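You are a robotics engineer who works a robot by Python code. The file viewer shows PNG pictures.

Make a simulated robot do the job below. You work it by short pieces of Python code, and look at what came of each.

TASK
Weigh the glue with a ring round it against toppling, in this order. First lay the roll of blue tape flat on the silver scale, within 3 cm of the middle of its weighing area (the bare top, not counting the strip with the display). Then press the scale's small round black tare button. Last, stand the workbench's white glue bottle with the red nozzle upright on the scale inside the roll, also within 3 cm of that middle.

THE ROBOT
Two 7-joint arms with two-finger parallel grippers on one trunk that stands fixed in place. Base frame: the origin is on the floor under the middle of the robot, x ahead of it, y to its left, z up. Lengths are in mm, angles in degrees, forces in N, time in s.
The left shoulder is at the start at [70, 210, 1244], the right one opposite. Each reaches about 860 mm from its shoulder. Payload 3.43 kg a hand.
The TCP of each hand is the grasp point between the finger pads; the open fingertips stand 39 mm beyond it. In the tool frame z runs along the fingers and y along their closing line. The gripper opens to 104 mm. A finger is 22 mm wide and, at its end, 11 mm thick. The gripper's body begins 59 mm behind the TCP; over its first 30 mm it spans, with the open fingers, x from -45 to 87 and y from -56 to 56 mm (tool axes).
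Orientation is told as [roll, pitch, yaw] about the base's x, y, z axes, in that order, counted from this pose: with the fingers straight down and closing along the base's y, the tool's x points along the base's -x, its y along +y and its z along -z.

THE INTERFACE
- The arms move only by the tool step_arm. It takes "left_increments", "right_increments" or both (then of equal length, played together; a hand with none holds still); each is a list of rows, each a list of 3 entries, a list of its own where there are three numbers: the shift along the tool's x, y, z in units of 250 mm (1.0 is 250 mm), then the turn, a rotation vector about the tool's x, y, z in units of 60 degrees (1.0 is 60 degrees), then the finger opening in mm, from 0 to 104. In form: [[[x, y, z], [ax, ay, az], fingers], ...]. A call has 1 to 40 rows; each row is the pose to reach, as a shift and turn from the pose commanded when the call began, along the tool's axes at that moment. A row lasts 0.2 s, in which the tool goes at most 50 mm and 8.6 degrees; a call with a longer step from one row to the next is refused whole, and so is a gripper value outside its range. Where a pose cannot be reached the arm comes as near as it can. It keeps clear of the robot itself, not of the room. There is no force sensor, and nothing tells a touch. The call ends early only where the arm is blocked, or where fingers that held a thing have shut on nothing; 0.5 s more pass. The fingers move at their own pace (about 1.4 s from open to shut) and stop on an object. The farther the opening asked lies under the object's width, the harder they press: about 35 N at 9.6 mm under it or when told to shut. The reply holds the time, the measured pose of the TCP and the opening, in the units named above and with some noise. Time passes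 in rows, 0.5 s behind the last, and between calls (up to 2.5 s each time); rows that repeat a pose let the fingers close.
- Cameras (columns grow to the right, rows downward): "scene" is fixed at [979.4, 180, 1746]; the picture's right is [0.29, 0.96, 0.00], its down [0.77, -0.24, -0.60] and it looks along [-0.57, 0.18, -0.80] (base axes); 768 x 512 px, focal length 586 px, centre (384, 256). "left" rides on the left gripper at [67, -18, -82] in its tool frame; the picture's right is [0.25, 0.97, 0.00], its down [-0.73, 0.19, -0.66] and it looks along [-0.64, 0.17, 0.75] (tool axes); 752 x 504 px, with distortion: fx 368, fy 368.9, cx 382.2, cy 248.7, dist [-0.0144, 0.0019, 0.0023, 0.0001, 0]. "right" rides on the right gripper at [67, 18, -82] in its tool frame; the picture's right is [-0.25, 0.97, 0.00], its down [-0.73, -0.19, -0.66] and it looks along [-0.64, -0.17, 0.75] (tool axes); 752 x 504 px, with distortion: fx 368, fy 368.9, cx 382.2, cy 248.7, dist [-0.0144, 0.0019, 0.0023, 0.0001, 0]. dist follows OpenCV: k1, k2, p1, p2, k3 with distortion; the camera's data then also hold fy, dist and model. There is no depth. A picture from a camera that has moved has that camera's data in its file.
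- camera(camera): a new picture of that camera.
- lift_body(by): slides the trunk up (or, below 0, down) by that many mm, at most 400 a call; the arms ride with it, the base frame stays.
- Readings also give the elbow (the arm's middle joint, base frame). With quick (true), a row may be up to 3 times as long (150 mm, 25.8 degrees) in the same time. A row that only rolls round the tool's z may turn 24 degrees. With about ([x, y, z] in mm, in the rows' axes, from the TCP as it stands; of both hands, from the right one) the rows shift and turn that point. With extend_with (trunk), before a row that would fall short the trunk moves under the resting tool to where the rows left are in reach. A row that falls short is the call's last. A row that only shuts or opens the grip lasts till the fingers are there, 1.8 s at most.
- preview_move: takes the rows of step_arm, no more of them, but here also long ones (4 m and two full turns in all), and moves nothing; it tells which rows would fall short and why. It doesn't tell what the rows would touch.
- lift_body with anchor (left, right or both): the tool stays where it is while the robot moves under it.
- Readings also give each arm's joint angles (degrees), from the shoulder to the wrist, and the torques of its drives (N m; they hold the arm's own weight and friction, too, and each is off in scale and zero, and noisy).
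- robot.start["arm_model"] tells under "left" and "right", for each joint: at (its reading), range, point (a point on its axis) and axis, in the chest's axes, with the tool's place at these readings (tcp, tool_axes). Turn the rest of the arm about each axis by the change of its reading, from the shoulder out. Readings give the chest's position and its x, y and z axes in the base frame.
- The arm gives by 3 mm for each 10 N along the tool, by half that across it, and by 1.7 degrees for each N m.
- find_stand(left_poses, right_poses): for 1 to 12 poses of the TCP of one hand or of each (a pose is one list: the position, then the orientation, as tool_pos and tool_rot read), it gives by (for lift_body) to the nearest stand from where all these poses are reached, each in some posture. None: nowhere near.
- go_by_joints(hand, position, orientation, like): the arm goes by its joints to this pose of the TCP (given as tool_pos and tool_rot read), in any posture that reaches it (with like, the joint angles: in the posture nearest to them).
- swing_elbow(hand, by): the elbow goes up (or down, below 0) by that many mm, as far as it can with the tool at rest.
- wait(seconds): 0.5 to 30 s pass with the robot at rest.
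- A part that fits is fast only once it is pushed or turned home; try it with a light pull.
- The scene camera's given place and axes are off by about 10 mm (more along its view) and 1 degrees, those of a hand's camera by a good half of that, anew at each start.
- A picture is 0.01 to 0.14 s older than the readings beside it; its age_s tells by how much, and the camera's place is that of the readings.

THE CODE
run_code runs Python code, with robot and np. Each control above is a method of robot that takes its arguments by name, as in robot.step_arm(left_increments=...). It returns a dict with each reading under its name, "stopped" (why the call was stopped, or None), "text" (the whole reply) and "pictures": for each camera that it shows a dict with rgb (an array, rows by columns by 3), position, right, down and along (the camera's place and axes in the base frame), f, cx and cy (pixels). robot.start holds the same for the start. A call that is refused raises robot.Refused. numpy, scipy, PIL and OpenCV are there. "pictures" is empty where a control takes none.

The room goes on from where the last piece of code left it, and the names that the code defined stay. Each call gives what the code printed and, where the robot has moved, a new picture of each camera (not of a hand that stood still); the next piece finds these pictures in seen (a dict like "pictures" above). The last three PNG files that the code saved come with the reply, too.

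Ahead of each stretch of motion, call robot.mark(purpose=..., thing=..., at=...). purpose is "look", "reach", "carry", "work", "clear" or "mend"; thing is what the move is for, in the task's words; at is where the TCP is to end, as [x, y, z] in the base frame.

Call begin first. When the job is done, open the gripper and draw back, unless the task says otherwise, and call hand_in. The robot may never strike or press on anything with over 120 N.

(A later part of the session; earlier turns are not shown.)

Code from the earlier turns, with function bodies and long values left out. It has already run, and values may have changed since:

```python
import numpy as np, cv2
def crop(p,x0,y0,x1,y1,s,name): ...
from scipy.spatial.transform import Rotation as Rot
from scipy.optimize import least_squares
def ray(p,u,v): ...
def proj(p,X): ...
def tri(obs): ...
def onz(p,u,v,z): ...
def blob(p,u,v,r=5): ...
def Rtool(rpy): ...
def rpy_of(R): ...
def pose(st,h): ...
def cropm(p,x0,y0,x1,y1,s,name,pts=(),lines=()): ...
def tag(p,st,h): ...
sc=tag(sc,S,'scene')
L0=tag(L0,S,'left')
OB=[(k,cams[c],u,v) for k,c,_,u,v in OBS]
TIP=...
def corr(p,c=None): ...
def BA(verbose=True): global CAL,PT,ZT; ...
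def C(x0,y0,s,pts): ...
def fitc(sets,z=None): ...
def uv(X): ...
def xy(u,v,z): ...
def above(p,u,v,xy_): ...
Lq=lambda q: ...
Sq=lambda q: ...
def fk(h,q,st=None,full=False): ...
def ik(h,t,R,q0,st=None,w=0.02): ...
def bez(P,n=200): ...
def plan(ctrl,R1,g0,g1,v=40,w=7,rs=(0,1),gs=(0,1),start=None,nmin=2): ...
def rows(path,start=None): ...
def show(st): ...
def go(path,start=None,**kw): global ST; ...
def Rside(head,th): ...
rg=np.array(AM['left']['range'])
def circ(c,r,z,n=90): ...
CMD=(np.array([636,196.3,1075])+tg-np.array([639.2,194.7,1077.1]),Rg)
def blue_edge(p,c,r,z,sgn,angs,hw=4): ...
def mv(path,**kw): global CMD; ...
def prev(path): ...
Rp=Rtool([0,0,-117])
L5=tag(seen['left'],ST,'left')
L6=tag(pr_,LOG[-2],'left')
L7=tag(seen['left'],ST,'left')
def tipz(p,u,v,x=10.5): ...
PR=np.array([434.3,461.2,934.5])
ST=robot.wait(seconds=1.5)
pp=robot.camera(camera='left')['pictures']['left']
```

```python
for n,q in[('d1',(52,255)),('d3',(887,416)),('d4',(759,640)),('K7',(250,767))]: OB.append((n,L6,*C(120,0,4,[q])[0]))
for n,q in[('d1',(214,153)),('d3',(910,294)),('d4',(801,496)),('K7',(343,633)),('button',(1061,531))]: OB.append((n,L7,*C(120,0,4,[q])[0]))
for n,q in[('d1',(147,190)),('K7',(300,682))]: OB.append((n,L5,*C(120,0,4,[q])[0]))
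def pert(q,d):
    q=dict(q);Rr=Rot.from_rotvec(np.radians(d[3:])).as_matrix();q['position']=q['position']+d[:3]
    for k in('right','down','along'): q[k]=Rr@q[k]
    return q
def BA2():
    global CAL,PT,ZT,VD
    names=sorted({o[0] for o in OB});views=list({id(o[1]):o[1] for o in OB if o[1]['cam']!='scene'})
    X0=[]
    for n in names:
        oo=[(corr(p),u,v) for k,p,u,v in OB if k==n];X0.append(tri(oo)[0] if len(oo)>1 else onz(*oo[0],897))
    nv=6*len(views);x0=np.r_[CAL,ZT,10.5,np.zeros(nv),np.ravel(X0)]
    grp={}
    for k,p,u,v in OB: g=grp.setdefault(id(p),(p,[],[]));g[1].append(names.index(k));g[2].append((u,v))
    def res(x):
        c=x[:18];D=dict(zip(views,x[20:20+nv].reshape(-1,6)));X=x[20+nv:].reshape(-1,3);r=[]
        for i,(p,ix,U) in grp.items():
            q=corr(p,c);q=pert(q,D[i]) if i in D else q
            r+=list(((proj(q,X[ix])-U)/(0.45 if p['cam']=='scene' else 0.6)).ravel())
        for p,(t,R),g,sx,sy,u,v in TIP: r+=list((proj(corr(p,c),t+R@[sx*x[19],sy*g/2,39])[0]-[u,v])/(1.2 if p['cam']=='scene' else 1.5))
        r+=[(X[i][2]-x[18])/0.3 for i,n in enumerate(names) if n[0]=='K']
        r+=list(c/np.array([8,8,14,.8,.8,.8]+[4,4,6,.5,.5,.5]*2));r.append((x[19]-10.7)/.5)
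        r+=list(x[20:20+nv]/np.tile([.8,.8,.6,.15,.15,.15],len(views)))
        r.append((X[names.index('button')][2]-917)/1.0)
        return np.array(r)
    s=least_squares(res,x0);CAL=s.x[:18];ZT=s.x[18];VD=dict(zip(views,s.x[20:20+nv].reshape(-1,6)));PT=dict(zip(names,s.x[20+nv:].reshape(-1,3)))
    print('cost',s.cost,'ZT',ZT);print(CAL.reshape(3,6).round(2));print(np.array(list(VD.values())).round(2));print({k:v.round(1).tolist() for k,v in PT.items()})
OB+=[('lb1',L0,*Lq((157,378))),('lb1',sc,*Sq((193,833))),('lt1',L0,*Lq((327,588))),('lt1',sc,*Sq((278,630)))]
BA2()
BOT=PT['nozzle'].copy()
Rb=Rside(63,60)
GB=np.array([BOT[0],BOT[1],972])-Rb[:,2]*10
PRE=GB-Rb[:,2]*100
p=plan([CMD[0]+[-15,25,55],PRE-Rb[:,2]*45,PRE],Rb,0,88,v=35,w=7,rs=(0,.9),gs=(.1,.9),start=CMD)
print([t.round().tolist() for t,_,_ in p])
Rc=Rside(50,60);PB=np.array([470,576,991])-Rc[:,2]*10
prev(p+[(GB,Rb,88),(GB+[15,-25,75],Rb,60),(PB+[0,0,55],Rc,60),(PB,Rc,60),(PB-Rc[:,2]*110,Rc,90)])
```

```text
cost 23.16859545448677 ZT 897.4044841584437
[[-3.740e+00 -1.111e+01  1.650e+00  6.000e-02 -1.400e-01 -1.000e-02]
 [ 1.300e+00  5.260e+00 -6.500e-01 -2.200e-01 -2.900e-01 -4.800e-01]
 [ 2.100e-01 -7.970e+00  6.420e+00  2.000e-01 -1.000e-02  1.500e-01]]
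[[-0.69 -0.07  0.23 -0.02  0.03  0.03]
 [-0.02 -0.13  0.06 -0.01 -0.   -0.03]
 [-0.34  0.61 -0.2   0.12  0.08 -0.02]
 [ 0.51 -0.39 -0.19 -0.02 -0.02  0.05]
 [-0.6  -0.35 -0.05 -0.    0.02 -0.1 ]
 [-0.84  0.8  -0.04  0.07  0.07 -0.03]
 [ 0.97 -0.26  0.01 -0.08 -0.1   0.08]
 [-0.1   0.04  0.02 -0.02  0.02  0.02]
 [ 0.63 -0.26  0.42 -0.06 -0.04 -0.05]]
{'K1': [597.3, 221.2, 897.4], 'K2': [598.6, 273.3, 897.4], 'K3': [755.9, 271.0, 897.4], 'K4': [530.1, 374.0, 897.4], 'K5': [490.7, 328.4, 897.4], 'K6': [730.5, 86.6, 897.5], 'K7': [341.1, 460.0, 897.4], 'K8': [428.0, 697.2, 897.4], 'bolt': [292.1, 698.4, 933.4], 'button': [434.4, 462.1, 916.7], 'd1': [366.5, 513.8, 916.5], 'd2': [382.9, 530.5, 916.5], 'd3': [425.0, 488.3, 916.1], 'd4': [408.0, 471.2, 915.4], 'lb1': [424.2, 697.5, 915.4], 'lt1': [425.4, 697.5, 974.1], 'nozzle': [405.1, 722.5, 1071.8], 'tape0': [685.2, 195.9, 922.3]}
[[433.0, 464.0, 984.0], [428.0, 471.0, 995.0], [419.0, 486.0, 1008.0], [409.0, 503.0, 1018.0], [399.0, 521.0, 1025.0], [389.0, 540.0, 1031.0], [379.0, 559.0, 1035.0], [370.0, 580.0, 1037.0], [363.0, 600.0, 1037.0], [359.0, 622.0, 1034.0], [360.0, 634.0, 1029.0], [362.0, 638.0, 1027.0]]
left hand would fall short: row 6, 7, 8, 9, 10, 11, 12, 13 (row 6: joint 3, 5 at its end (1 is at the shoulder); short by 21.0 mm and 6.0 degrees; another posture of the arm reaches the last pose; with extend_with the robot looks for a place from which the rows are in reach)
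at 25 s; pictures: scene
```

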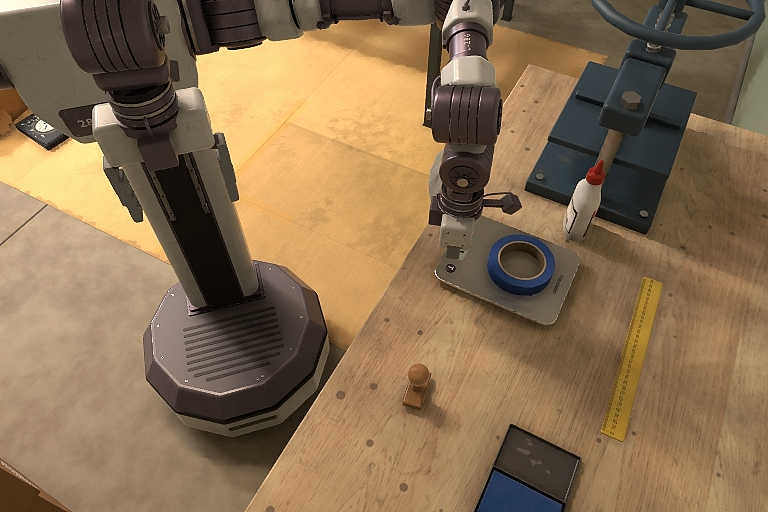

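```python
qn=np.array(ST['left_joint angles']);OFF=pose(ST,'left')[0]-fk('left',qn,ST)[0];print(OFF)
def ikm(t,R,q0,dz=0):
    def res(q):
        a,B=fk('left',q,ST);m=np.minimum(q-rg[:,0],rg[:,1]-q)
        return np.r_[a+OFF+[0,0,dz]-t,5*np.degrees(Rot.from_matrix(B@R.T).as_rotvec()),.004*(q-q0),.02*np.maximum(0,20-m)]
    s=least_squares(res,q0);q=s.x;return q,np.minimum(q-rg[:,0],rg[:,1]-q).min()
for th in(50,60,70,78):
  for back in(75,100):
    Rb=Rside(63,th);GB=np.array([BOT[0],BOT[1],968])-Rb[:,2]*10;PRE=GB-Rb[:,2]*back
    for rs in[(0,.6),(0,1)]:
        p=plan([CMD[0]+[-35,40,15],PRE-Rb[:,2]*20,PRE],Rb,0,88,v=35,w=7,rs=rs,gs=(.1,.9),start=CMD)
        Rc=Rside(50,th);PB=np.array([470,576,987])-Rc[:,2]*10
        al=p+[(GB,Rb,88),(GB+[15,-25,65],Rb,60),(PB+[0,0,45],Rc,60),(PB,Rc,60),(PB-Rc[:,2]*100,Rc,90)]
        q=qn;ms=[]
        for t,R,g in al: q,m=ikm(t,R,q);ms.append(int(round(m)))
        print(th,back,rs,ms);prev(al)
```

```text
[ 8.44953318 -4.44754928 -0.25467034]
50 75 (0, 0.6) [8, 7, 5, 2, -1, -3, -6, -8, -10, -8, -4, 1, 9, 14, 17, 40, 17, 3, 17, -11]
left hand would fall short: row 8, 9, 10, 11, 12, 13, 20 (row 8: joint 3, 5 at its end (1 is at the shoulder); short by 18.0 mm and 7.0 degrees; another posture of the arm reaches the last pose; with extend_with the robot looks for a place from which the rows are in reach)
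50 75 (0, 1) [8, 6, 2, -1, -4, -6, -5, 2, 11, 16, 39, 16, 4, 17, -11]
left hand would fall short: row 6, 7, 8, 9, 10, 15 (row 6: joint 3, 5 at its end (1 is at the shoulder); short by 20.0 mm and 4.0 degrees; another posture of the arm reaches the last pose; with extend_with the robot looks for a place from which the rows are in reach)
50 100 (0, 0.6) [8, 7, 4, 2, -1, -4, -7, -11, -14, -14, -12, -9, 0, 12, 18, 42, 20, 26, 25, 8]
left hand would fall short: row 7, 8, 9, 10, 11, 12, 13, 14, 15, 20 (row 7: joint 3, 5 at its end (1 is at the shoulder); short by 9.0 mm and 3.0 degrees; another posture of the arm reaches the last pose; with extend_with the robot looks for a place from which the rows are in reach)
50 100 (0, 1) [8, 6, 2, -2, -6, -9, -11, -6, 6, 15, 41, 19, 0, 14, -12]
left hand would fall short: row 5, 6, 7, 8, 9, 10, 11, 15 (row 5: joint 3, 5 at its end (1 is at the shoulder); short by 4.0 mm and 1.0 degrees; another posture of the arm reaches the last pose; with extend_with the robot looks for a place from which the rows are in reach)
60 75 (0, 0.6) [8, 7, 5, 3, 0, -2, -5, -9, -13, -17, -16, -13, -5, 5, 17, 23, 25, 30, 28, 12, 20, -22]
left hand would fall short: row 8, 9, 10, 11, 12, 13, 14, 15 (row 8: joint 3, 5 at its end (1 is at the shoulder); short by 14.0 mm and 7.0 degrees; another posture of the arm reaches the last pose; with extend_with the robot looks for a place from which the rows are in reach)
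60 75 (0, 1) [8, 6, 3, 0, -3, -5, -6, -3, 8, 20, 26, 35, 28, 11, 20, -22]
left hand would fall short: row 7, 8, 9, 10 (row 7: joint 3, 5 at its end (1 is at the shoulder); short by 25.0 mm and 7.0 degrees; another posture of the arm reaches the last pose; with extend_with the robot looks for a place from which the rows are in reach)
60 100 (0, 0.6) [8, 7, 5, 3, 0, -3, -6, -10, -14, -17, -18, -20, -19, -13, -3, 6, 9, 43, 29, 7, 27, -21]
left hand would fall short: row 7, 8, 9, 10, 11, 12, 13, 14, 15, 16, 17 (row 7: joint 3, 5 at its end (1 is at the shoulder); short by 4.0 mm and 2.0 degrees; another posture of the arm reaches the last pose; with extend_with the robot looks for a place from which the rows are in reach)
60 100 (0, 1) [8, 6, 3, 0, -4, -7, -10, -11, -6, 4, 10, 43, 29, 7, 27, -21]
left hand would fall short: row 6, 7, 8, 9, 10, 11 (row 6: joint 3, 5 at its end (1 is at the shoulder); short by 13.0 mm and 4.0 degrees; another posture of the arm reaches the last pose; with extend_with the robot looks for a place from which the rows are in reach)
70 75 (0, 0.6) [8, 7, 5, 3, 1, -2, -5, -9, -13, -16, -28, -29, -28, -25, -21, -21, -29, -39, -40, -48, -47, 16, -14, 6]
left hand would fall short: row 8, 9, 10, 11, 12, 13, 14, 15, 16, 17, 18, 19 (row 8: joint 3, 5 at its end (1 is at the shoulder); short by 12.0 mm and 7.0 degrees; another posture of the arm reaches the last pose; with extend_with the robot looks for a place from which the rows are in reach)
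70 75 (0, 1) [8, 7, 4, 2, -1, -3, -5, -6, -5, 0, 24, 24, 26, 42, 35, 22, 26, 6]
left hand would fall short: row 8, 9, 10, 12 (row 8: joint 3, 5 at its end (1 is at the shoulder); short by 19.0 mm and 7.0 degrees; another posture of the arm reaches the last pose; with extend_with the robot looks for a place from which the rows are in reach)
70 100 (0, 0.6) [8, 8, 6, 3, 1, -2, -5, -9, -13, -20, -32, -34, -34, -34, -33, -30, -25, -23, -24, -48, -47, 16, -14, 6]
left hand would fall short: row 8, 9, 10, 11, 12, 13, 14, 15, 16, 17, 18, 19 (row 8: joint 3, 5 at its end (1 is at the shoulder); short by 13.0 mm and 8.0 degrees; another posture of the arm reaches the last pose; with extend_with the robot looks for a place from which the rows are in reach)
70 100 (0, 1) [8, 7, 4, 2, -1, -4, -7, -10, -12, -15, -19, -25, -25, -48, -47, 16, -14, 6]
left hand would fall short: row 7, 8, 9, 10, 11, 12, 13 (row 7: joint 3, 5 at its end (1 is at the shoulder); short by 10.0 mm and 3.0 degrees; another posture of the arm reaches the last pose; with extend_with the robot looks for a place from which the rows are in reach)
78 75 (0, 0.6) [8, 8, 6, 4, 1, -1, -4, -8, -12, -17, -29, -36, -38, -38, -38, -38, -37, -35, -32, -29, -27, -43, -42, 14, 13, 8]
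left hand would fall short: row 8, 9, 10, 11, 12, 13, 14, 15, 16, 17, 18, 19, 20, 21, 22, 23, 24 (row 8: joint 3, 5 at its end (1 is at the shoulder); short by 9.0 mm and 6.0 degrees; another posture of the arm reaches the last pose; with extend_with the robot looks for a place from which the rows are in reach)
78 75 (0, 1) [8, 7, 5, 2, 0, -2, -4, -6, -7, -9, -14, -24, -25, -27, -43, -42, 14, 13, 8]
left hand would fall short: row 8, 9, 10, 11, 12, 15, 16, 17 (row 8: joint 3, 5 at its end (1 is at the shoulder); short by 7.0 mm and 3.0 degrees; another posture of the arm reaches the last pose; with extend_with the robot looks for a place from which the rows are in reach)
78 100 (0, 0.6) [9, 8, 6, 4, 1, -1, -5, -8, -12, -21, -31, -38, -40, -41, -41, -42, -42, -42, -41, -40, -40, -43, -42, 14, 13, 8]
left hand would fall short: row 8, 9, 10, 11, 12, 13, 14, 15, 16, 17, 18, 19, 20, 21, 22, 26 (row 8: joint 3, 5 at its end (1 is at the shoulder); short by 10.0 mm and 7.0 degrees; another posture of the arm reaches the last pose; with extend_with the robot looks for a place from which the rows are in reach)
78 100 (0, 1) [8, 7, 5, 2, 0, -3, -6, -9, -13, -18, -21, -35, -39, -40, -43, -42, 14, 13, 8]
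left hand would fall short: row 8, 9, 10, 11, 12, 13, 14, 15, 19 (row 8: joint 3, 5 at its end (1 is at the shoulder); short by 17.0 mm and 7.0 degrees; another posture of the arm reaches the last pose; with extend_with the robot looks for a place from which the rows are in reach)
at 25 s; pictures: scene
```

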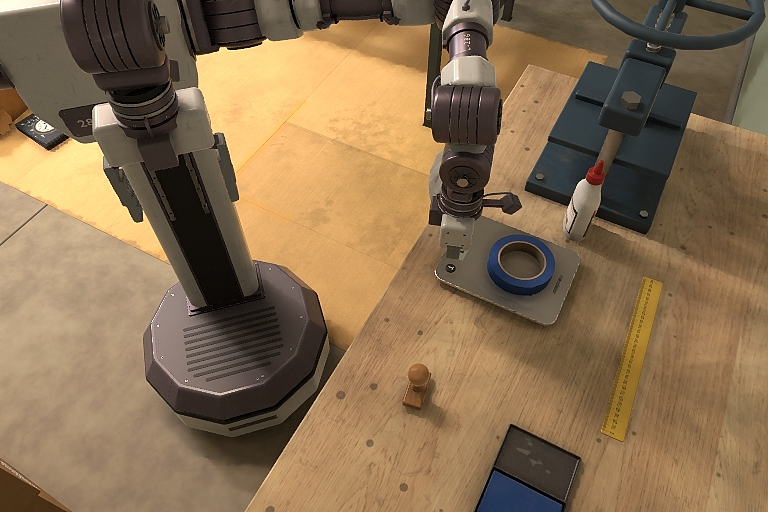

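```python
def hand_pts(t,R,g):
    tz=23.5+15.5*g/104
    P=[[x,y,z] for x in(60,96) for y in(-42,0) for z in(-68,-110)]+[[x,y,z] for x in(-24,24) for y in(-58,58) for z in(-55,-115)]+[[-46,y,-59] for y in(-18,18)]
    P+=[[x,s*(g/2+d),z] for x in(-11,11) for s in(-1,1) for d,z in[(0,tz),(11,tz),(17,tz-25),(19,-45)]]
    return np.array(P)@R.T+t
def clear(path):
    cb=cp=cz=1e9
    for t,R,g in path:
        P=hand_pts(t,R,g);U=np.array([uv(x) for x in P])
        r=np.linalg.norm(P[:,:2]-BOT[:2],axis=1)-np.where(P[:,2]>1030,16,32)
        cb=min(cb,np.hypot(np.maximum(r,0),np.maximum(P[:,2]-1073,0)).min())
        cp=min(cp,np.linalg.norm(np.maximum(0,np.maximum([760,272,1070]-U,U-[835,700,1160])),axis=1).min())
        cz=min(cz,P[:,2].min())
    return round(cb),round(cp),round(cz)
for th in(55,60,65):
    back=80
    Rb=Rside(63,th);GB=np.array([BOT[0],BOT[1],968])-Rb[:,2]*10;PRE=GB-Rb[:,2]*back
    for rs in[(.25,1),(.4,1),(.5,1)]:
        p=plan([CMD[0]+[-5,70,15],PRE+[15,-35,0],PRE],Rb,0,88,v=35,w=8,rs=rs,gs=(.3,1),start=CMD)
        Rc=Rside(63,th);PB=np.array([470,576,987])-Rc[:,2]*10
        al=p+[(GB,Rb,88),(GB+[15,-25,65],Rb,60),(PB+[0,0,45],Rc,60),(PB,Rc,60),(PB-Rc[:,2]*50,Rc,90),(PB-Rc[:,2]*100,Rc,90)]
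        for dz in(0,100):
            q=qn;ms=[]
            for t,R,g in al: q,m=ikm(t,R,q,dz);ms.append(int(round(m)))
            print(th,rs,dz,ms,clear(p))
        prev(al)
```

```text
55 (0.25, 1) 0 [9, 8, 6, 4, 2, 0, -1, -3, -2, 5, 13, 17, 45, 21, -5, 1, -8, -9] (25, 56, 957)
55 (0.25, 1) 100 [20, 20, 19, 19, 18, 18, 19, 20, 20, 20, 20, 20, 20, 28, 8, 18, -1, -8] (25, 56, 957)
left hand would fall short: row 9, 17, 18 (row 9: joint 3, 5 at its end (1 is at the shoulder); short by 6.0 mm and 2.0 degrees; another posture of the arm reaches the last pose; with extend_with the robot looks for a place from which the rows are in reach)
55 (0.4, 1) 0 [9, 8, 7, 5, 4, 2, 1, -1, -2, -3, -1, 6, 13, 17, 45, 21, -5, 1, -8, -9] (25, 56, 957)
55 (0.4, 1) 100 [20, 20, 20, 19, 18, 17, 18, 18, 19, 20, 20, 20, 20, 20, 20, 28, 8, 18, -1, -8] (25, 56, 957)
left hand would fall short: row 11, 12, 19, 20 (row 11: joint 3, 5 at its end (1 is at the shoulder); short by 14.0 mm and 6.0 degrees; another posture of the arm reaches the last pose; with extend_with the robot looks for a place from which the rows are in reach)
55 (0.5, 1) 0 [9, 8, 7, 6, 5, 4, 3, 1, 0, -1, -2, -3, -3, 0, 7, 14, 17, 45, 21, -5, 1, -8, -9] (25, 54, 957)
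55 (0.5, 1) 100 [20, 20, 20, 19, 19, 18, 17, 17, 17, 17, 18, 20, 20, 20, 20, 20, 20, 20, 28, 8, 18, -1, -8] (25, 54, 957)
left hand would fall short: row 13, 14, 15, 16, 22, 23 (row 13: joint 3, 5 at its end (1 is at the shoulder); short by 7.0 mm and 3.0 degrees; another posture of the arm reaches the last pose; with extend_with the robot looks for a place from which the rows are in reach)
60 (0.25, 1) 0 [9, 8, 6, 5, 3, 2, 0, -2, -2, 0, 8, 18, 22, 34, 28, -8, -3, -11, -14] (27, 68, 957)
60 (0.25, 1) 100 [20, 20, 20, 19, 19, 19, 19, 20, 20, 20, 20, 20, 20, 20, 28, 3, 12, -8, -12] (27, 68, 957)
left hand would fall short: row 19 (row 19: joint 2, 5 at its end (1 is at the shoulder); short by 26.0 mm and 0.0 degrees; another posture of the arm reaches the last pose; with extend_with the robot looks for a place from which the rows are in reach)
60 (0.4, 1) 0 [9, 8, 7, 6, 4, 3, 2, 0, -1, -2, -2, 1, 9, 18, 23, 37, 28, -8, -3, -11, -14] (27, 68, 957)
60 (0.4, 1) 100 [20, 20, 20, 19, 19, 18, 18, 18, 19, 20, 20, 20, 20, 20, 20, 20, 28, 3, 12, -8, -12] (27, 68, 957)
left hand would fall short: row 21 (row 21: joint 2, 5 at its end (1 is at the shoulder); short by 26.0 mm and 0.0 degrees; another posture of the arm reaches the last pose; with extend_with the robot looks for a place from which the rows are in reach)
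60 (0.5, 1) 0 [9, 8, 7, 6, 5, 4, 3, 2, 1, 0, -1, -2, -2, -1, 3, 11, 19, 23, 42, 28, -8, -3, -11, -14] (27, 64, 957)
60 (0.5, 1) 100 [20, 20, 20, 20, 19, 19, 18, 17, 17, 17, 18, 20, 20, 20, 20, 20, 20, 20, 20, 28, 3, 12, -8, -12] (27, 64, 957)
left hand would fall short: row 14, 24 (row 14: joint 3, 5 at its end (1 is at the shoulder); short by 4.0 mm and 2.0 degrees; another posture of the arm reaches the last pose; with extend_with the robot looks for a place from which the rows are in reach)
65 (0.25, 1) 0 [9, 8, 7, 5, 4, 2, 1, -1, -1, -1, 2, 12, 25, 25, 27, 36, -11, -8, -13, -20] (29, 73, 957)
65 (0.25, 1) 100 [20, 20, 20, 19, 19, 19, 19, 20, 20, 20, 20, 20, 20, 20, 24, 31, 27, 30, 20, 10] (29, 73, 957)
every row is in reach
65 (0.4, 1) 0 [9, 8, 7, 6, 5, 4, 3, 1, 0, -1, -1, 0, 3, 13, 25, 25, 30, 36, -11, -8, -13, -20] (29, 73, 957)
65 (0.4, 1) 100 [20, 20, 20, 20, 19, 18, 18, 19, 19, 20, 20, 20, 20, 20, 20, 20, 23, 31, 27, 30, 20, 10] (29, 73, 957)
every row is in reach
65 (0.5, 1) 0 [9, 8, 7, 7, 6, 5, 4, 3, 2, 1, 0, -1, -2, -1, 0, 5, 15, 25, 25, 35, 36, -12, -8, -13, -20] (29, 72, 957)
65 (0.5, 1) 100 [20, 20, 20, 20, 19, 19, 18, 18, 17, 18, 18, 20, 20, 20, 20, 20, 20, 20, 20, 24, 31, 27, 30, 20, 10] (29, 72, 957)
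every row is in reach
at 25 s; pictures: scene
```

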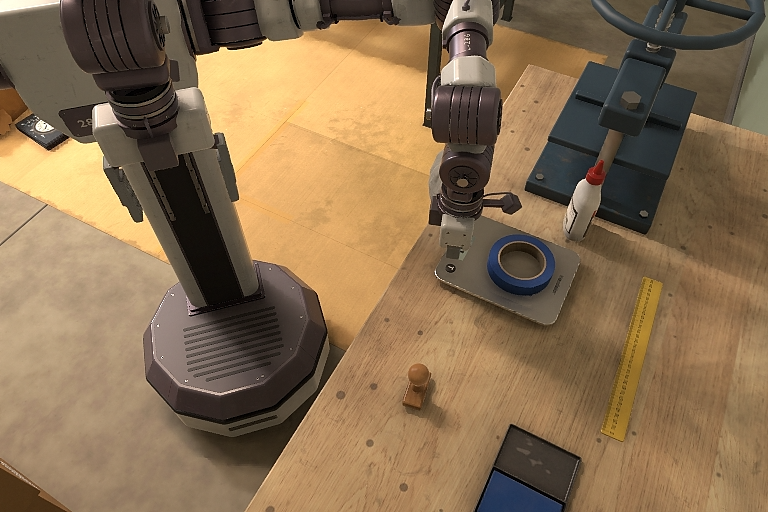

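```python
th=65;Rb=Rside(63,th);GB=np.array([BOT[0],BOT[1],968])-Rb[:,2]*10;PRE=GB-Rb[:,2]*80
p=plan([CMD[0]+[-5,70,12],PRE+[15,-35,0],PRE],Rb,0,88,v=35,w=7,rs=(.15,1),gs=(.3,1),start=CMD)
n=len(p);p=[(t,Rot.from_rotvec(np.radians(-7*np.sin(np.pi*(i+1)/n))*np.array([.454,.891,0])).as_matrix()@R,g) for i,(t,R,g) in enumerate(p)]
for hd in(30,40,50):
    Rc=Rside(hd,th);PB=np.array([470,576,987])-Rc[:,2]*10
    p2=plan([GB+[0,0,70],PB+[0,0,90],PB+[0,0,40]],Rc,60,60,v=30,start=(GB,Rb),rs=(.2,.9))
    al=p+[(GB,Rb,88)]+p2+[(PB,Rc,60),(PB-Rc[:,2]*50,Rc,90),(PB-Rc[:,2]*110,Rc,90)]
    q=qn;ms=[]
    for t,R,g in al: q,m=ikm(t,R,q);ms.append(int(round(m)))
    print(hd,ms,clear(p),q.round());prev(al)
print([(t.round().tolist(),rpy_of(R).round().tolist(),round(g)) for t,R,g in p])
```

```text
30 [9, 9, 8, 7, 6, 5, 4, 3, 4, 6, 11, 22, 25, 25, 36, 36, 39, 36, 32, 29, 26, 24, 23, 23, 23, 27, 16, 5] (29, 73, 956) [  80.  111. -119.  139.   22.  -54.  -99.]
every row is in reach
40 [9, 9, 8, 7, 6, 5, 4, 3, 4, 6, 11, 22, 25, 25, 36, 36, 39, 36, 32, 29, 26, 23, 21, 21, 22, 25, 15, 2] (29, 73, 956) [ 116.  105. -130.  142.  -39.  -76.  -50.]
left hand would fall short: row 28 (row 28: the arm can't take that pose from this posture; short by 27.0 mm and 0.0 degrees; another posture of the arm reaches the last pose; with extend_with the robot looks for a place from which the rows are in reach)
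50 [9, 9, 8, 7, 6, 5, 4, 3, 4, 6, 11, 22, 25, 25, 36, 36, 39, 37, 33, 30, 27, 20, 15, 13, 16, 20, 15, 3] (29, 73, 956) [  87.   91. -121.  141.   12.  -94.  -77.]
every row is in reach
[([434.0, 465.0, 980.0], [2.0, -0.0, -117.0], 0), ([433.0, 476.0, 982.0], [3.0, -0.0, -117.0], 0), ([430.0, 493.0, 985.0], [4.0, 1.0, -117.0], 0), ([426.0, 510.0, 988.0], [6.0, 7.0, -116.0], 0), ([421.0, 526.0, 991.0], [6.0, 14.0, -115.0], 4), ([415.0, 542.0, 993.0], [7.0, 20.0, -114.0], 15), ([409.0, 558.0, 996.0], [8.0, 27.0, -113.0], 26), ([403.0, 574.0, 998.0], [8.0, 33.0, -112.0], 36), ([396.0, 590.0, 1000.0], [8.0, 40.0, -112.0], 47), ([389.0, 606.0, 1002.0], [8.0, 46.0, -111.0], 58), ([381.0, 621.0, 1004.0], [7.0, 53.0, -111.0], 69), ([374.0, 637.0, 1006.0], [6.0, 60.0, -112.0], 79), ([369.0, 647.0, 1006.0], [4.0, 64.0, -114.0], 86), ([368.0, 650.0, 1006.0], [0.0, 65.0, -117.0], 88)]
at 25 s; pictures: scene
```

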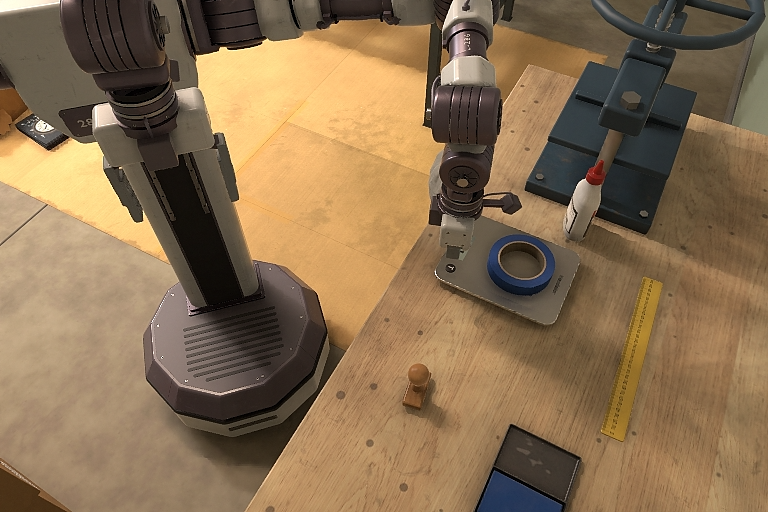

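```python
robot.mark(purpose='reach',thing='white glue bottle',at=GB.round(1).tolist())
mv(p);
```

```text
stopped None
time 29.1
left_tool_pos [367.7, 649.3, 1007.0]
left_tool_rot [0.1, 65.0, -116.3]
left_finger_gap 87.8
left_joint angles [101.1, 100.0, -120.0, 119.2, -45.6, -73.8, -30.6]
left_joint torques [4.63, -2.44, 6.37, 1.13, 0.86, -0.71, -0.08]
left_elbow [40.8, 565.1, 1222.4]
right_tool_pos [438.7, 85.8, 1250.7]
chest position [9.2, -3.9, 1244.3]
at 29 s; pictures: scene, left
```

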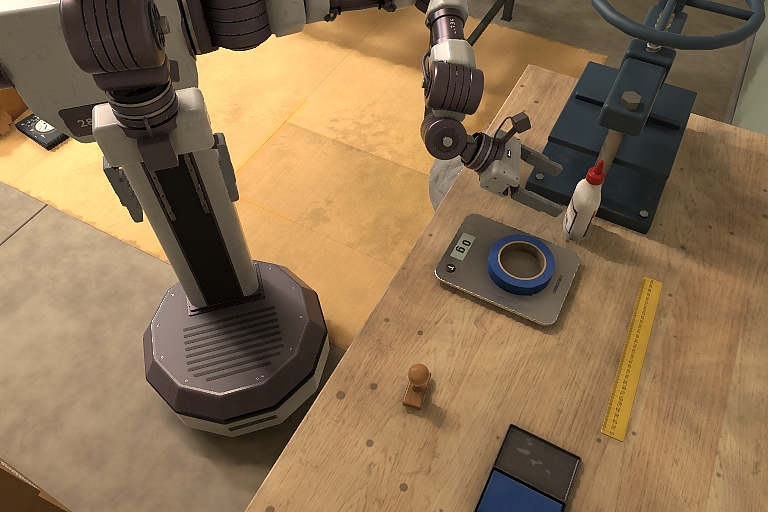

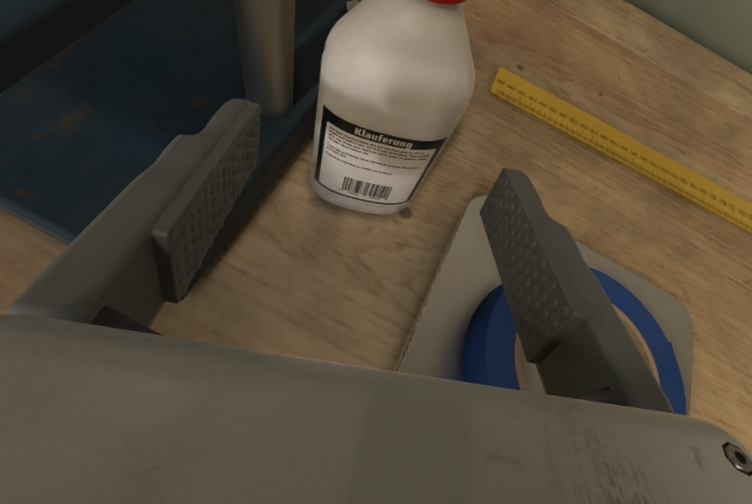

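```python
L8=tag(seen['left'],ST,'left');S8=tag(seen['scene'],ST,'scene');c8=corr(L8)
cropm(L8,220,0,500,240,5,'a.png',proj(c8,[PT[k] for k in('K8','lb1','lt1')]));
```

```text
at 29 s; pictures: a.png
```

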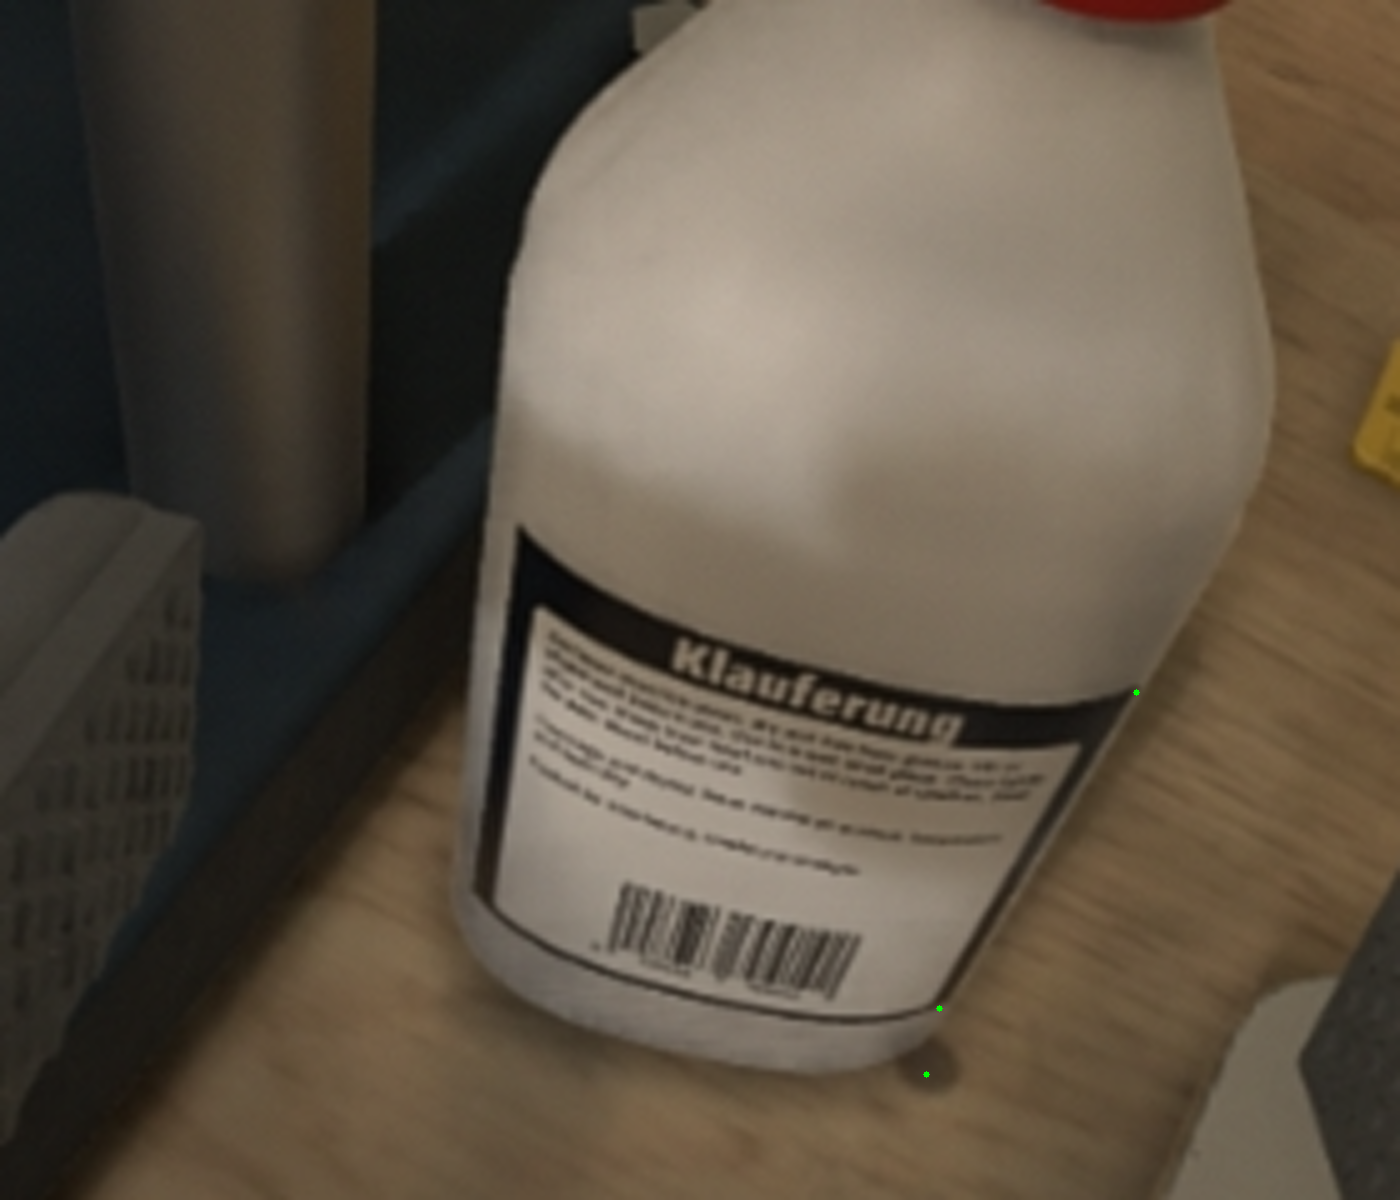

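```python
Q=lambda q:C(220,0,5,[q])[0]
cs,cl=corr(sc),pert(corr(L0),VD[id(L0)])
lab={n:onz(c8,*Q(q),z) for n,q,z in[('tl',(520,524),974.1),('tr',(1138,686),974.1),('bl',(474,889),915.4),('br',(940,1006),915.4)]}
for a,b in(('tl','tr'),('bl','br')):
    d=lab[a]-lab[b];print(np.linalg.norm(d),np.degrees(np.arctan2(d[1],d[0]))-90,(lab[a]+lab[b])/2)
def line(p,u,v):
    o,d=ray(p,u,v);n=np.array([-d[1],d[0]]);n/=np.linalg.norm(n);return n,n@o[:2]
sil=[line(c8,*Q(q)) for q in[(480,560),(462,790),(1190,615),(1040,860)]]+[line(cl,*Lq(q)) for q in[(250,532),(340,645),(640,290),(780,418)]]+[line(cs,*Sq(q)) for q in[(190,545),(160,630),(490,565)]]
def sup(n,a,b,ang,e):
    l=np.array([np.cos(ang),np.sin(ang)]);m=np.array([-l[1],l[0]]);k=e/(e-1);return (abs(a*n@l)**k+abs(b*n@m)**k)**(1/k)
s=least_squares(lambda x:[abs(n@x[:2]-c)-sup(n,x[2],x[3],np.radians(153),3) for n,c in sil],[405,722,32,20]);print(s.x.round(1),s.fun.round(1));BF=s.x
col=[line(c8,*Q(q)) for q in[(375,50),(366,480),(85,60),(125,420)]]+[line(cl,*Lq(q)) for q in[(900,375),(1040,490),(1040,232)]]+[line(cs,*Sq(q)) for q in[(640,80),(600,175),(500,40)]]
s=least_squares(lambda x:[abs(n@x[:2]-c)-x[2] for n,c in col],[350,785,15]);print(s.x.round(1),s.fun.round(1),uv([*s.x[:2],0]));CO=s.x
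print('column lateral/forward',(CO[:2]-BF[:2])@Rb[:2,1],(CO[:2]-BF[:2])@[.454,.891])
```

```text
57.73615730150947 63.705080032352555 [400.13765913 710.93037603 974.1       ]
56.79735026951397 62.256438370291534 [399.2857352  711.00147729 915.4       ]
[405.5 722.6  32.4  21.2] [ 0.2 -0.2 -0.1 -0.4  0.   0.5  0.2 -0.3  0.2 -0.1 -0.1]
[359.8 773.6  12.6] [ 1.1  1.  -1.  -0.4 -0.8 -0.8  1.8 -0.3 -0.2 -0.3] [801.4 292.6   0. ]
column lateral/forward -63.903708484615905 24.765827386645647
at 29 s; pictures: none, as the robot has not moved
```

```python
BA_=np.array([BF[0],BF[1],970.]);GB=BA_-Rb[:,2]*18
robot.mark(purpose='reach',thing='white glue bottle',at=GB.round(1).tolist())
p=plan([GB+Rb[:,1]*1.5],Rb,88,77,v=17,gs=(0,.2),start=CMD);print(len(p))
mv(p);
```

```text
7
stopped None
time 30.9
left_tool_pos [398.5, 709.1, 979.4]
left_tool_rot [-0.5, 64.9, -117.0]
left_finger_gap 76.9
left_joint angles [89.2, 95.7, -119.2, 103.7, -15.6, -63.3, -50.5]
left_joint torques [6.42, -0.03, 6.33, 0.09, 1.28, -0.47, -0.03]
left_elbow [59.4, 567.3, 1231.2]
right_tool_pos [438.6, 85.7, 1250.8]
chest position [9.2, -3.7, 1244.3]
at 31 s; pictures: scene, left
```

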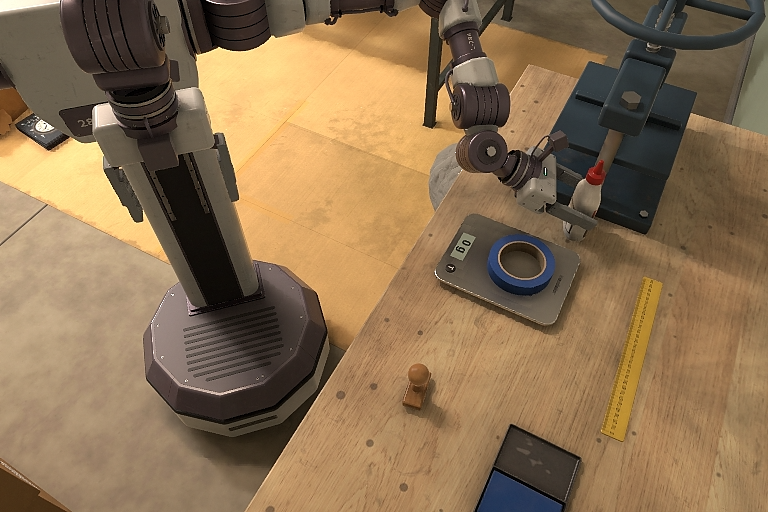

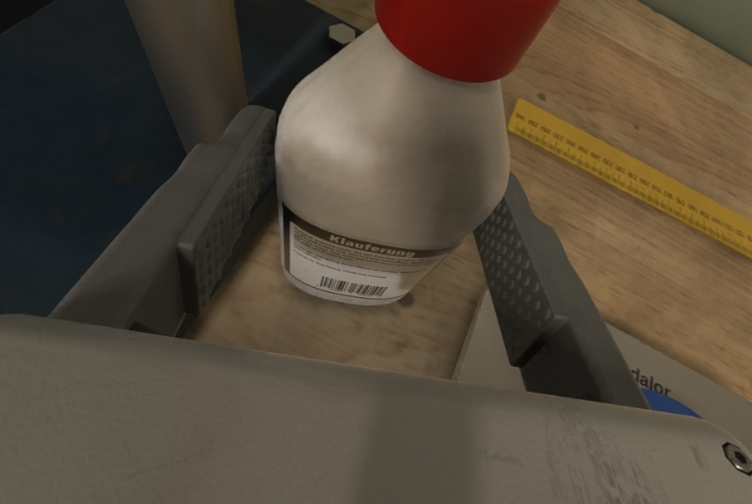

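```python
L9=tag(seen['left'],ST,'left');c9=corr(L9);t,R=L9['tool']
print(R.T@(BA_-t))
def se(c,z,ang=153,a=32.4,b=21.2,e=3,n=90):
    s=np.linspace(0,2*np.pi,n);x=a*np.sign(np.cos(s))*abs(np.cos(s))**(2/e);y=b*np.sign(np.sin(s))*abs(np.sin(s))**(2/e);A=np.radians(ang)
    return np.stack([c[0]+x*np.cos(A)-y*np.sin(A),c[1]+x*np.sin(A)+y*np.cos(A),np.full(n,z)],1)
cropm(L9,220,40,560,330,4,'a.png',proj(c9,list(lab.values())),[proj(c9,se(BF,z)) for z in(900,974.1)])
G2=GB+Rb[:,1]*1.0
mv([(G2,Rb,57)]);
```

```text
[-2.08141446  0.25831263 17.71446521]
stopped None
time 31.6
left_tool_pos [399.3, 707.7, 978.6]
left_tool_rot [-0.6, 65.1, -117.4]
left_finger_gap 65.2
left_joint angles [89.0, 95.5, -119.3, 103.6, -15.4, -63.3, -50.5]
left_joint torques [6.06, 0.48, 6.22, 0.54, 1.42, -0.64, -0.06]
left_elbow [61.0, 568.0, 1228.7]
right_tool_pos [438.9, 86.0, 1250.7]
chest position [9.5, -3.5, 1244.3]
at 32 s; pictures: scene, left, a.png
```

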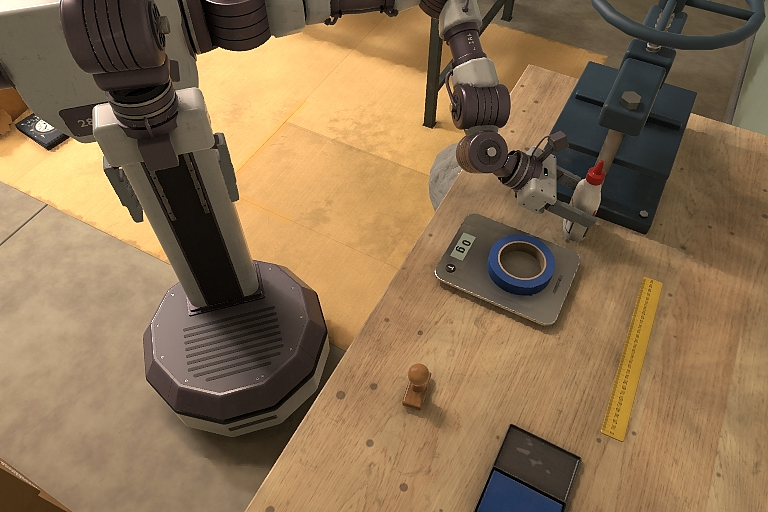

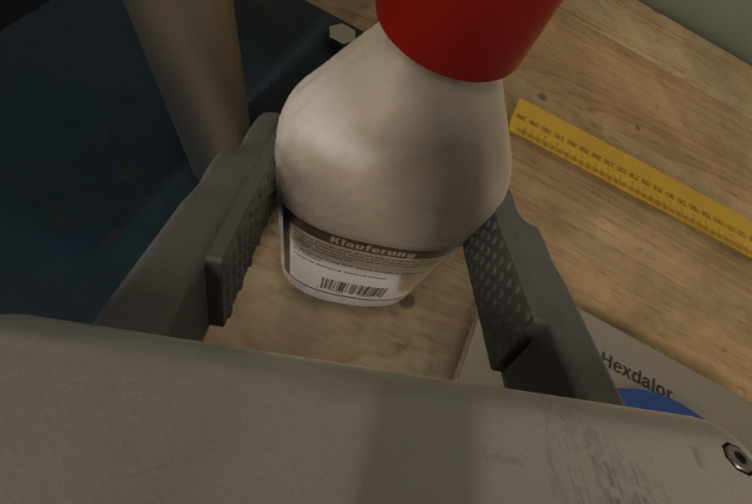

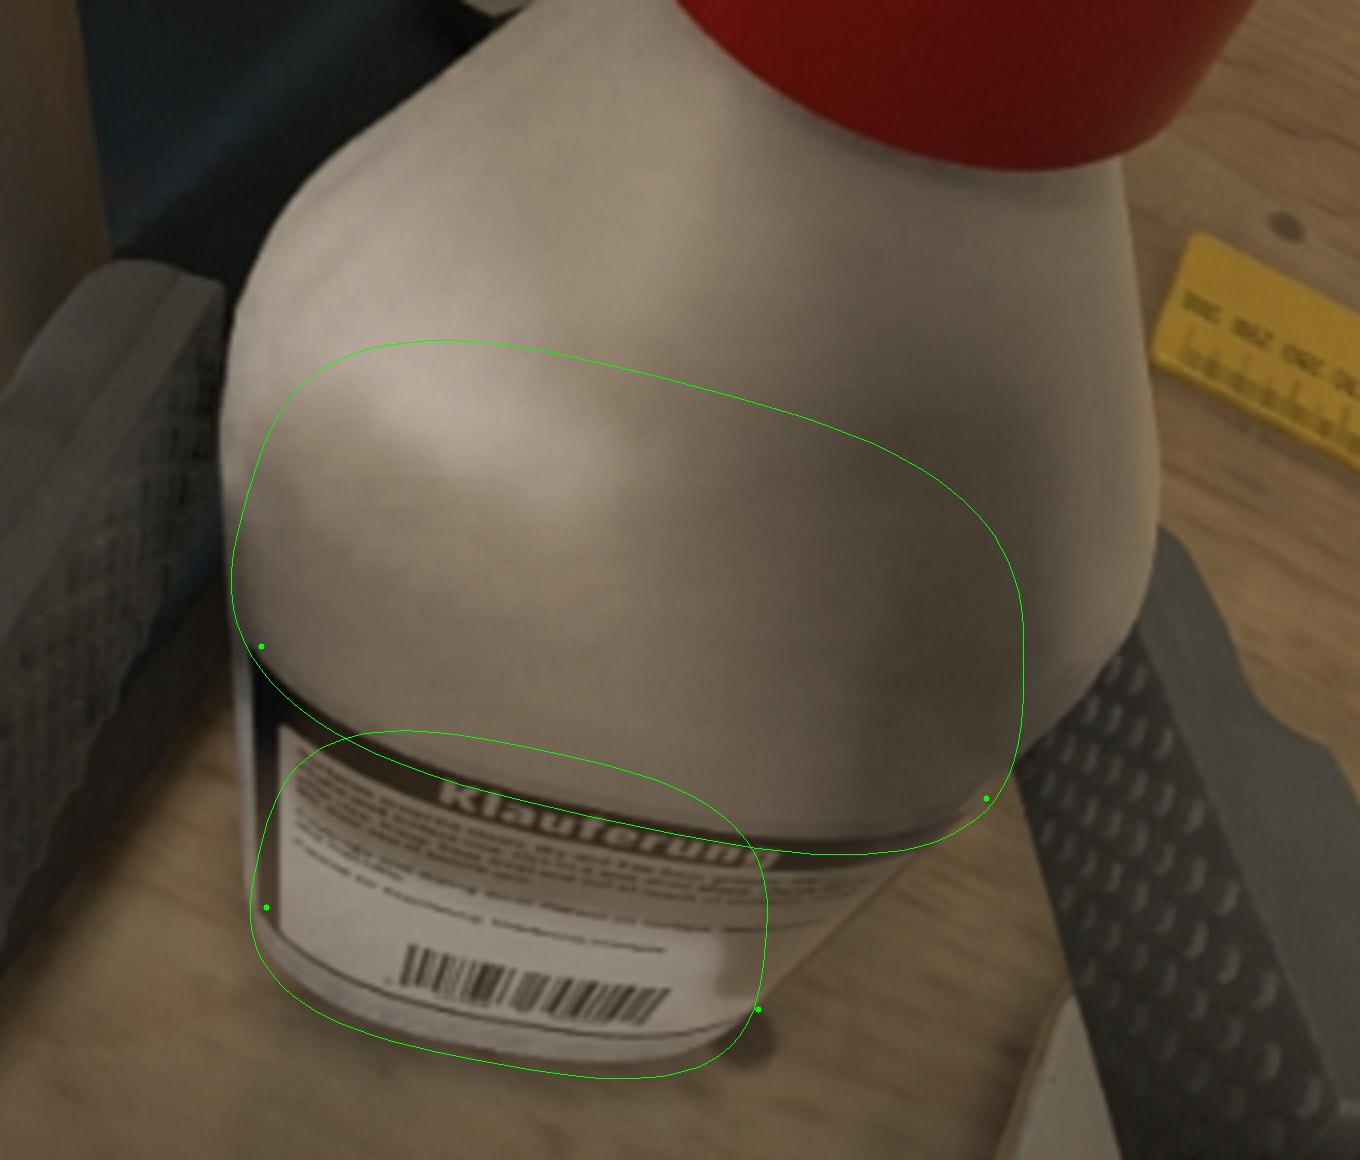

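```python
L10=tag(seen['left'],ST,'left');t,R=L10['tool']
bot_t=R.T@(np.array([BF[0],BF[1],ZT])-t);print(bot_t)
core_8=blue_edge(S8,(470.4,576.3),41.3,940.4,-1,list(range(0,360,15)),hw=3.5);rc,e=fitc([(corr(S8),core_8)],940.4);print(rc,e)
Rc=Rside(45,65);dR=Rc@Rb.T
PB=np.array([rc[0],rc[1],916.0])-dR@R@bot_t;print(PB)
HV=PB+[0,0,38]
p2=plan([CMD[0]+[5,-5,85],CMD[0]+[20,-35,95],HV+[0,0,40],HV],Rc,57,57,v=26,start=CMD,rs=(.25,.9))
for t_,R_,g in p2:
    b=t_+R_@bot_t;print(b.round(),round(np.linalg.norm(b[:2]-rc[:2])-57-33))
print(clear(p2))
prev(p2+[(PB,Rc,57),(PB-Rc[:,2]*50,Rc,90),(PB-Rc[:,2]*100+[0,0,15],Rc,90)])
```

```text
[-66.89647147  -0.8462804   48.74247669]
[469.2 577.3  41.5 925. ] [ 0.6  0.1 -0.2 -0.4 -0.1 -0.2 -0.  -0.7  1.1  0.4 -0.5  0.3  0.1 -0.2
 -0.3  0.  -0.1  0.3 -0.1 -0.1 -0.2 -0.3 -0.1  0.6]
[458.73502868 565.07479237 997.19551584]
[406. 722. 902.] 68
[407. 720. 918.] 65
[411. 713. 943.] 58
[418. 700. 963.] 43
[427. 680. 976.] 21
[437. 657. 982.] -5
[447. 633. 983.] -31
[457. 609. 980.] -56
[466. 586. 971.] -80
[469. 578. 959.] -90
[469. 577. 954.] -90
(0, 23, 960)
every row is in reach
at 32 s; pictures: scene
```

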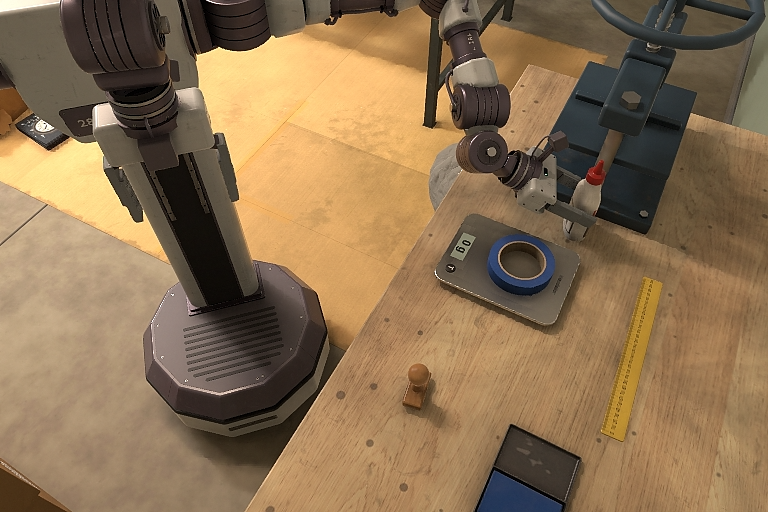

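```python
robot.mark(purpose='carry',thing='white glue bottle',at=PB.round(1).tolist())
mv(p2);
```

```text
stopped None
time 34.2
left_tool_pos [458.4, 565.8, 1036.7]
left_tool_rot [-0.3, 65.3, -134.9]
left_finger_gap 65.2
left_joint angles [92.0, 91.5, -107.9, 124.1, -39.3, -69.9, -41.0]
left_joint torques [9.94, -0.13, 7.36, 1.37, 1.38, -0.89, -0.09]
left_elbow [91.0, 565.1, 1234.1]
right_tool_pos [438.7, 86.2, 1250.7]
chest position [9.6, -3.5, 1244.3]
at 34 s; pictures: scene, left
```

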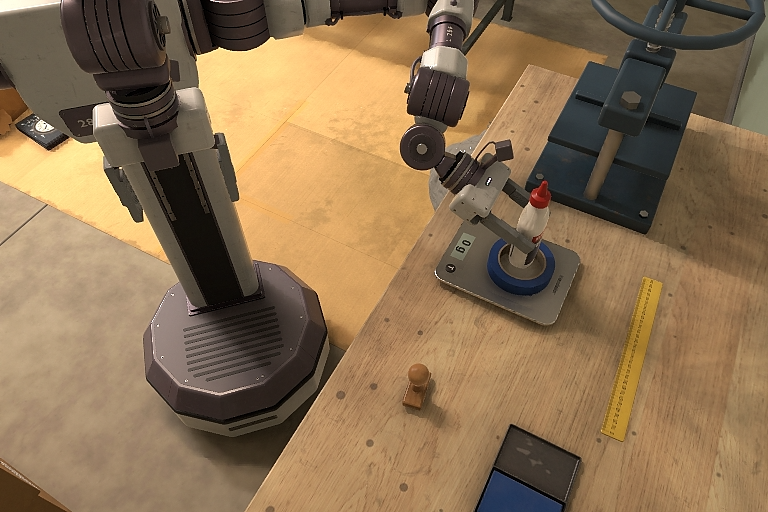

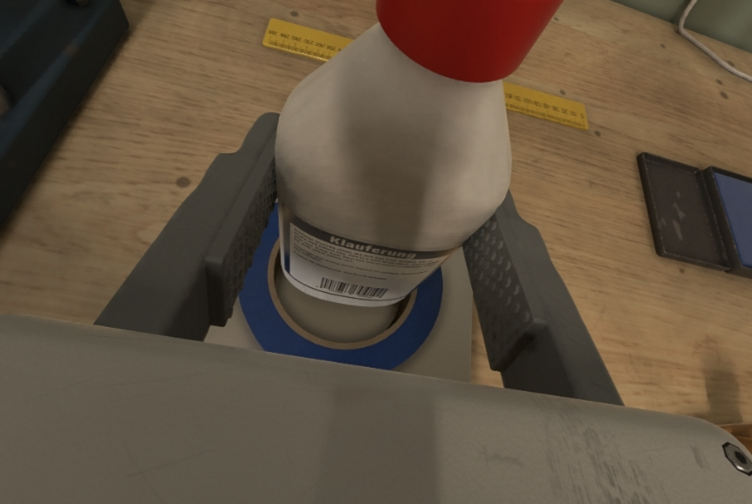

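```python
L11=tag(seen['left'],ST,'left');S11=tag(seen['scene'],ST,'scene');c11=corr(L11);t,R=L11['tool']
core_11=blue_edge(L11,rc,41.4,940.4,-1,list(range(145,310,12)));r2,e=fitc([(c11,core_11)],940.4);print(r2,e)
b=t+R@bot_t;print(b)
cropm(L11,220,170,480,380,5,'a.png',core_11,[proj(c11,se(b,z,135)) for z in(940.4,b[2]+3)]);
cropm(S11,470,170,580,310,8,'b.png',[],[proj(cs,se(b,z,135)) for z in(940.4,b[2]+3)]);
```

```text
[470.4 578.8  41.3 925. ] [-0.1  0.1  0.   0.   0.   0.  -0.1 -0.1 -0.   0.2  0.1 -0.1 -0.   0. ]
[469.14275749 578.14077996 955.55826333]
at 34 s; pictures: a.png, b.png
```

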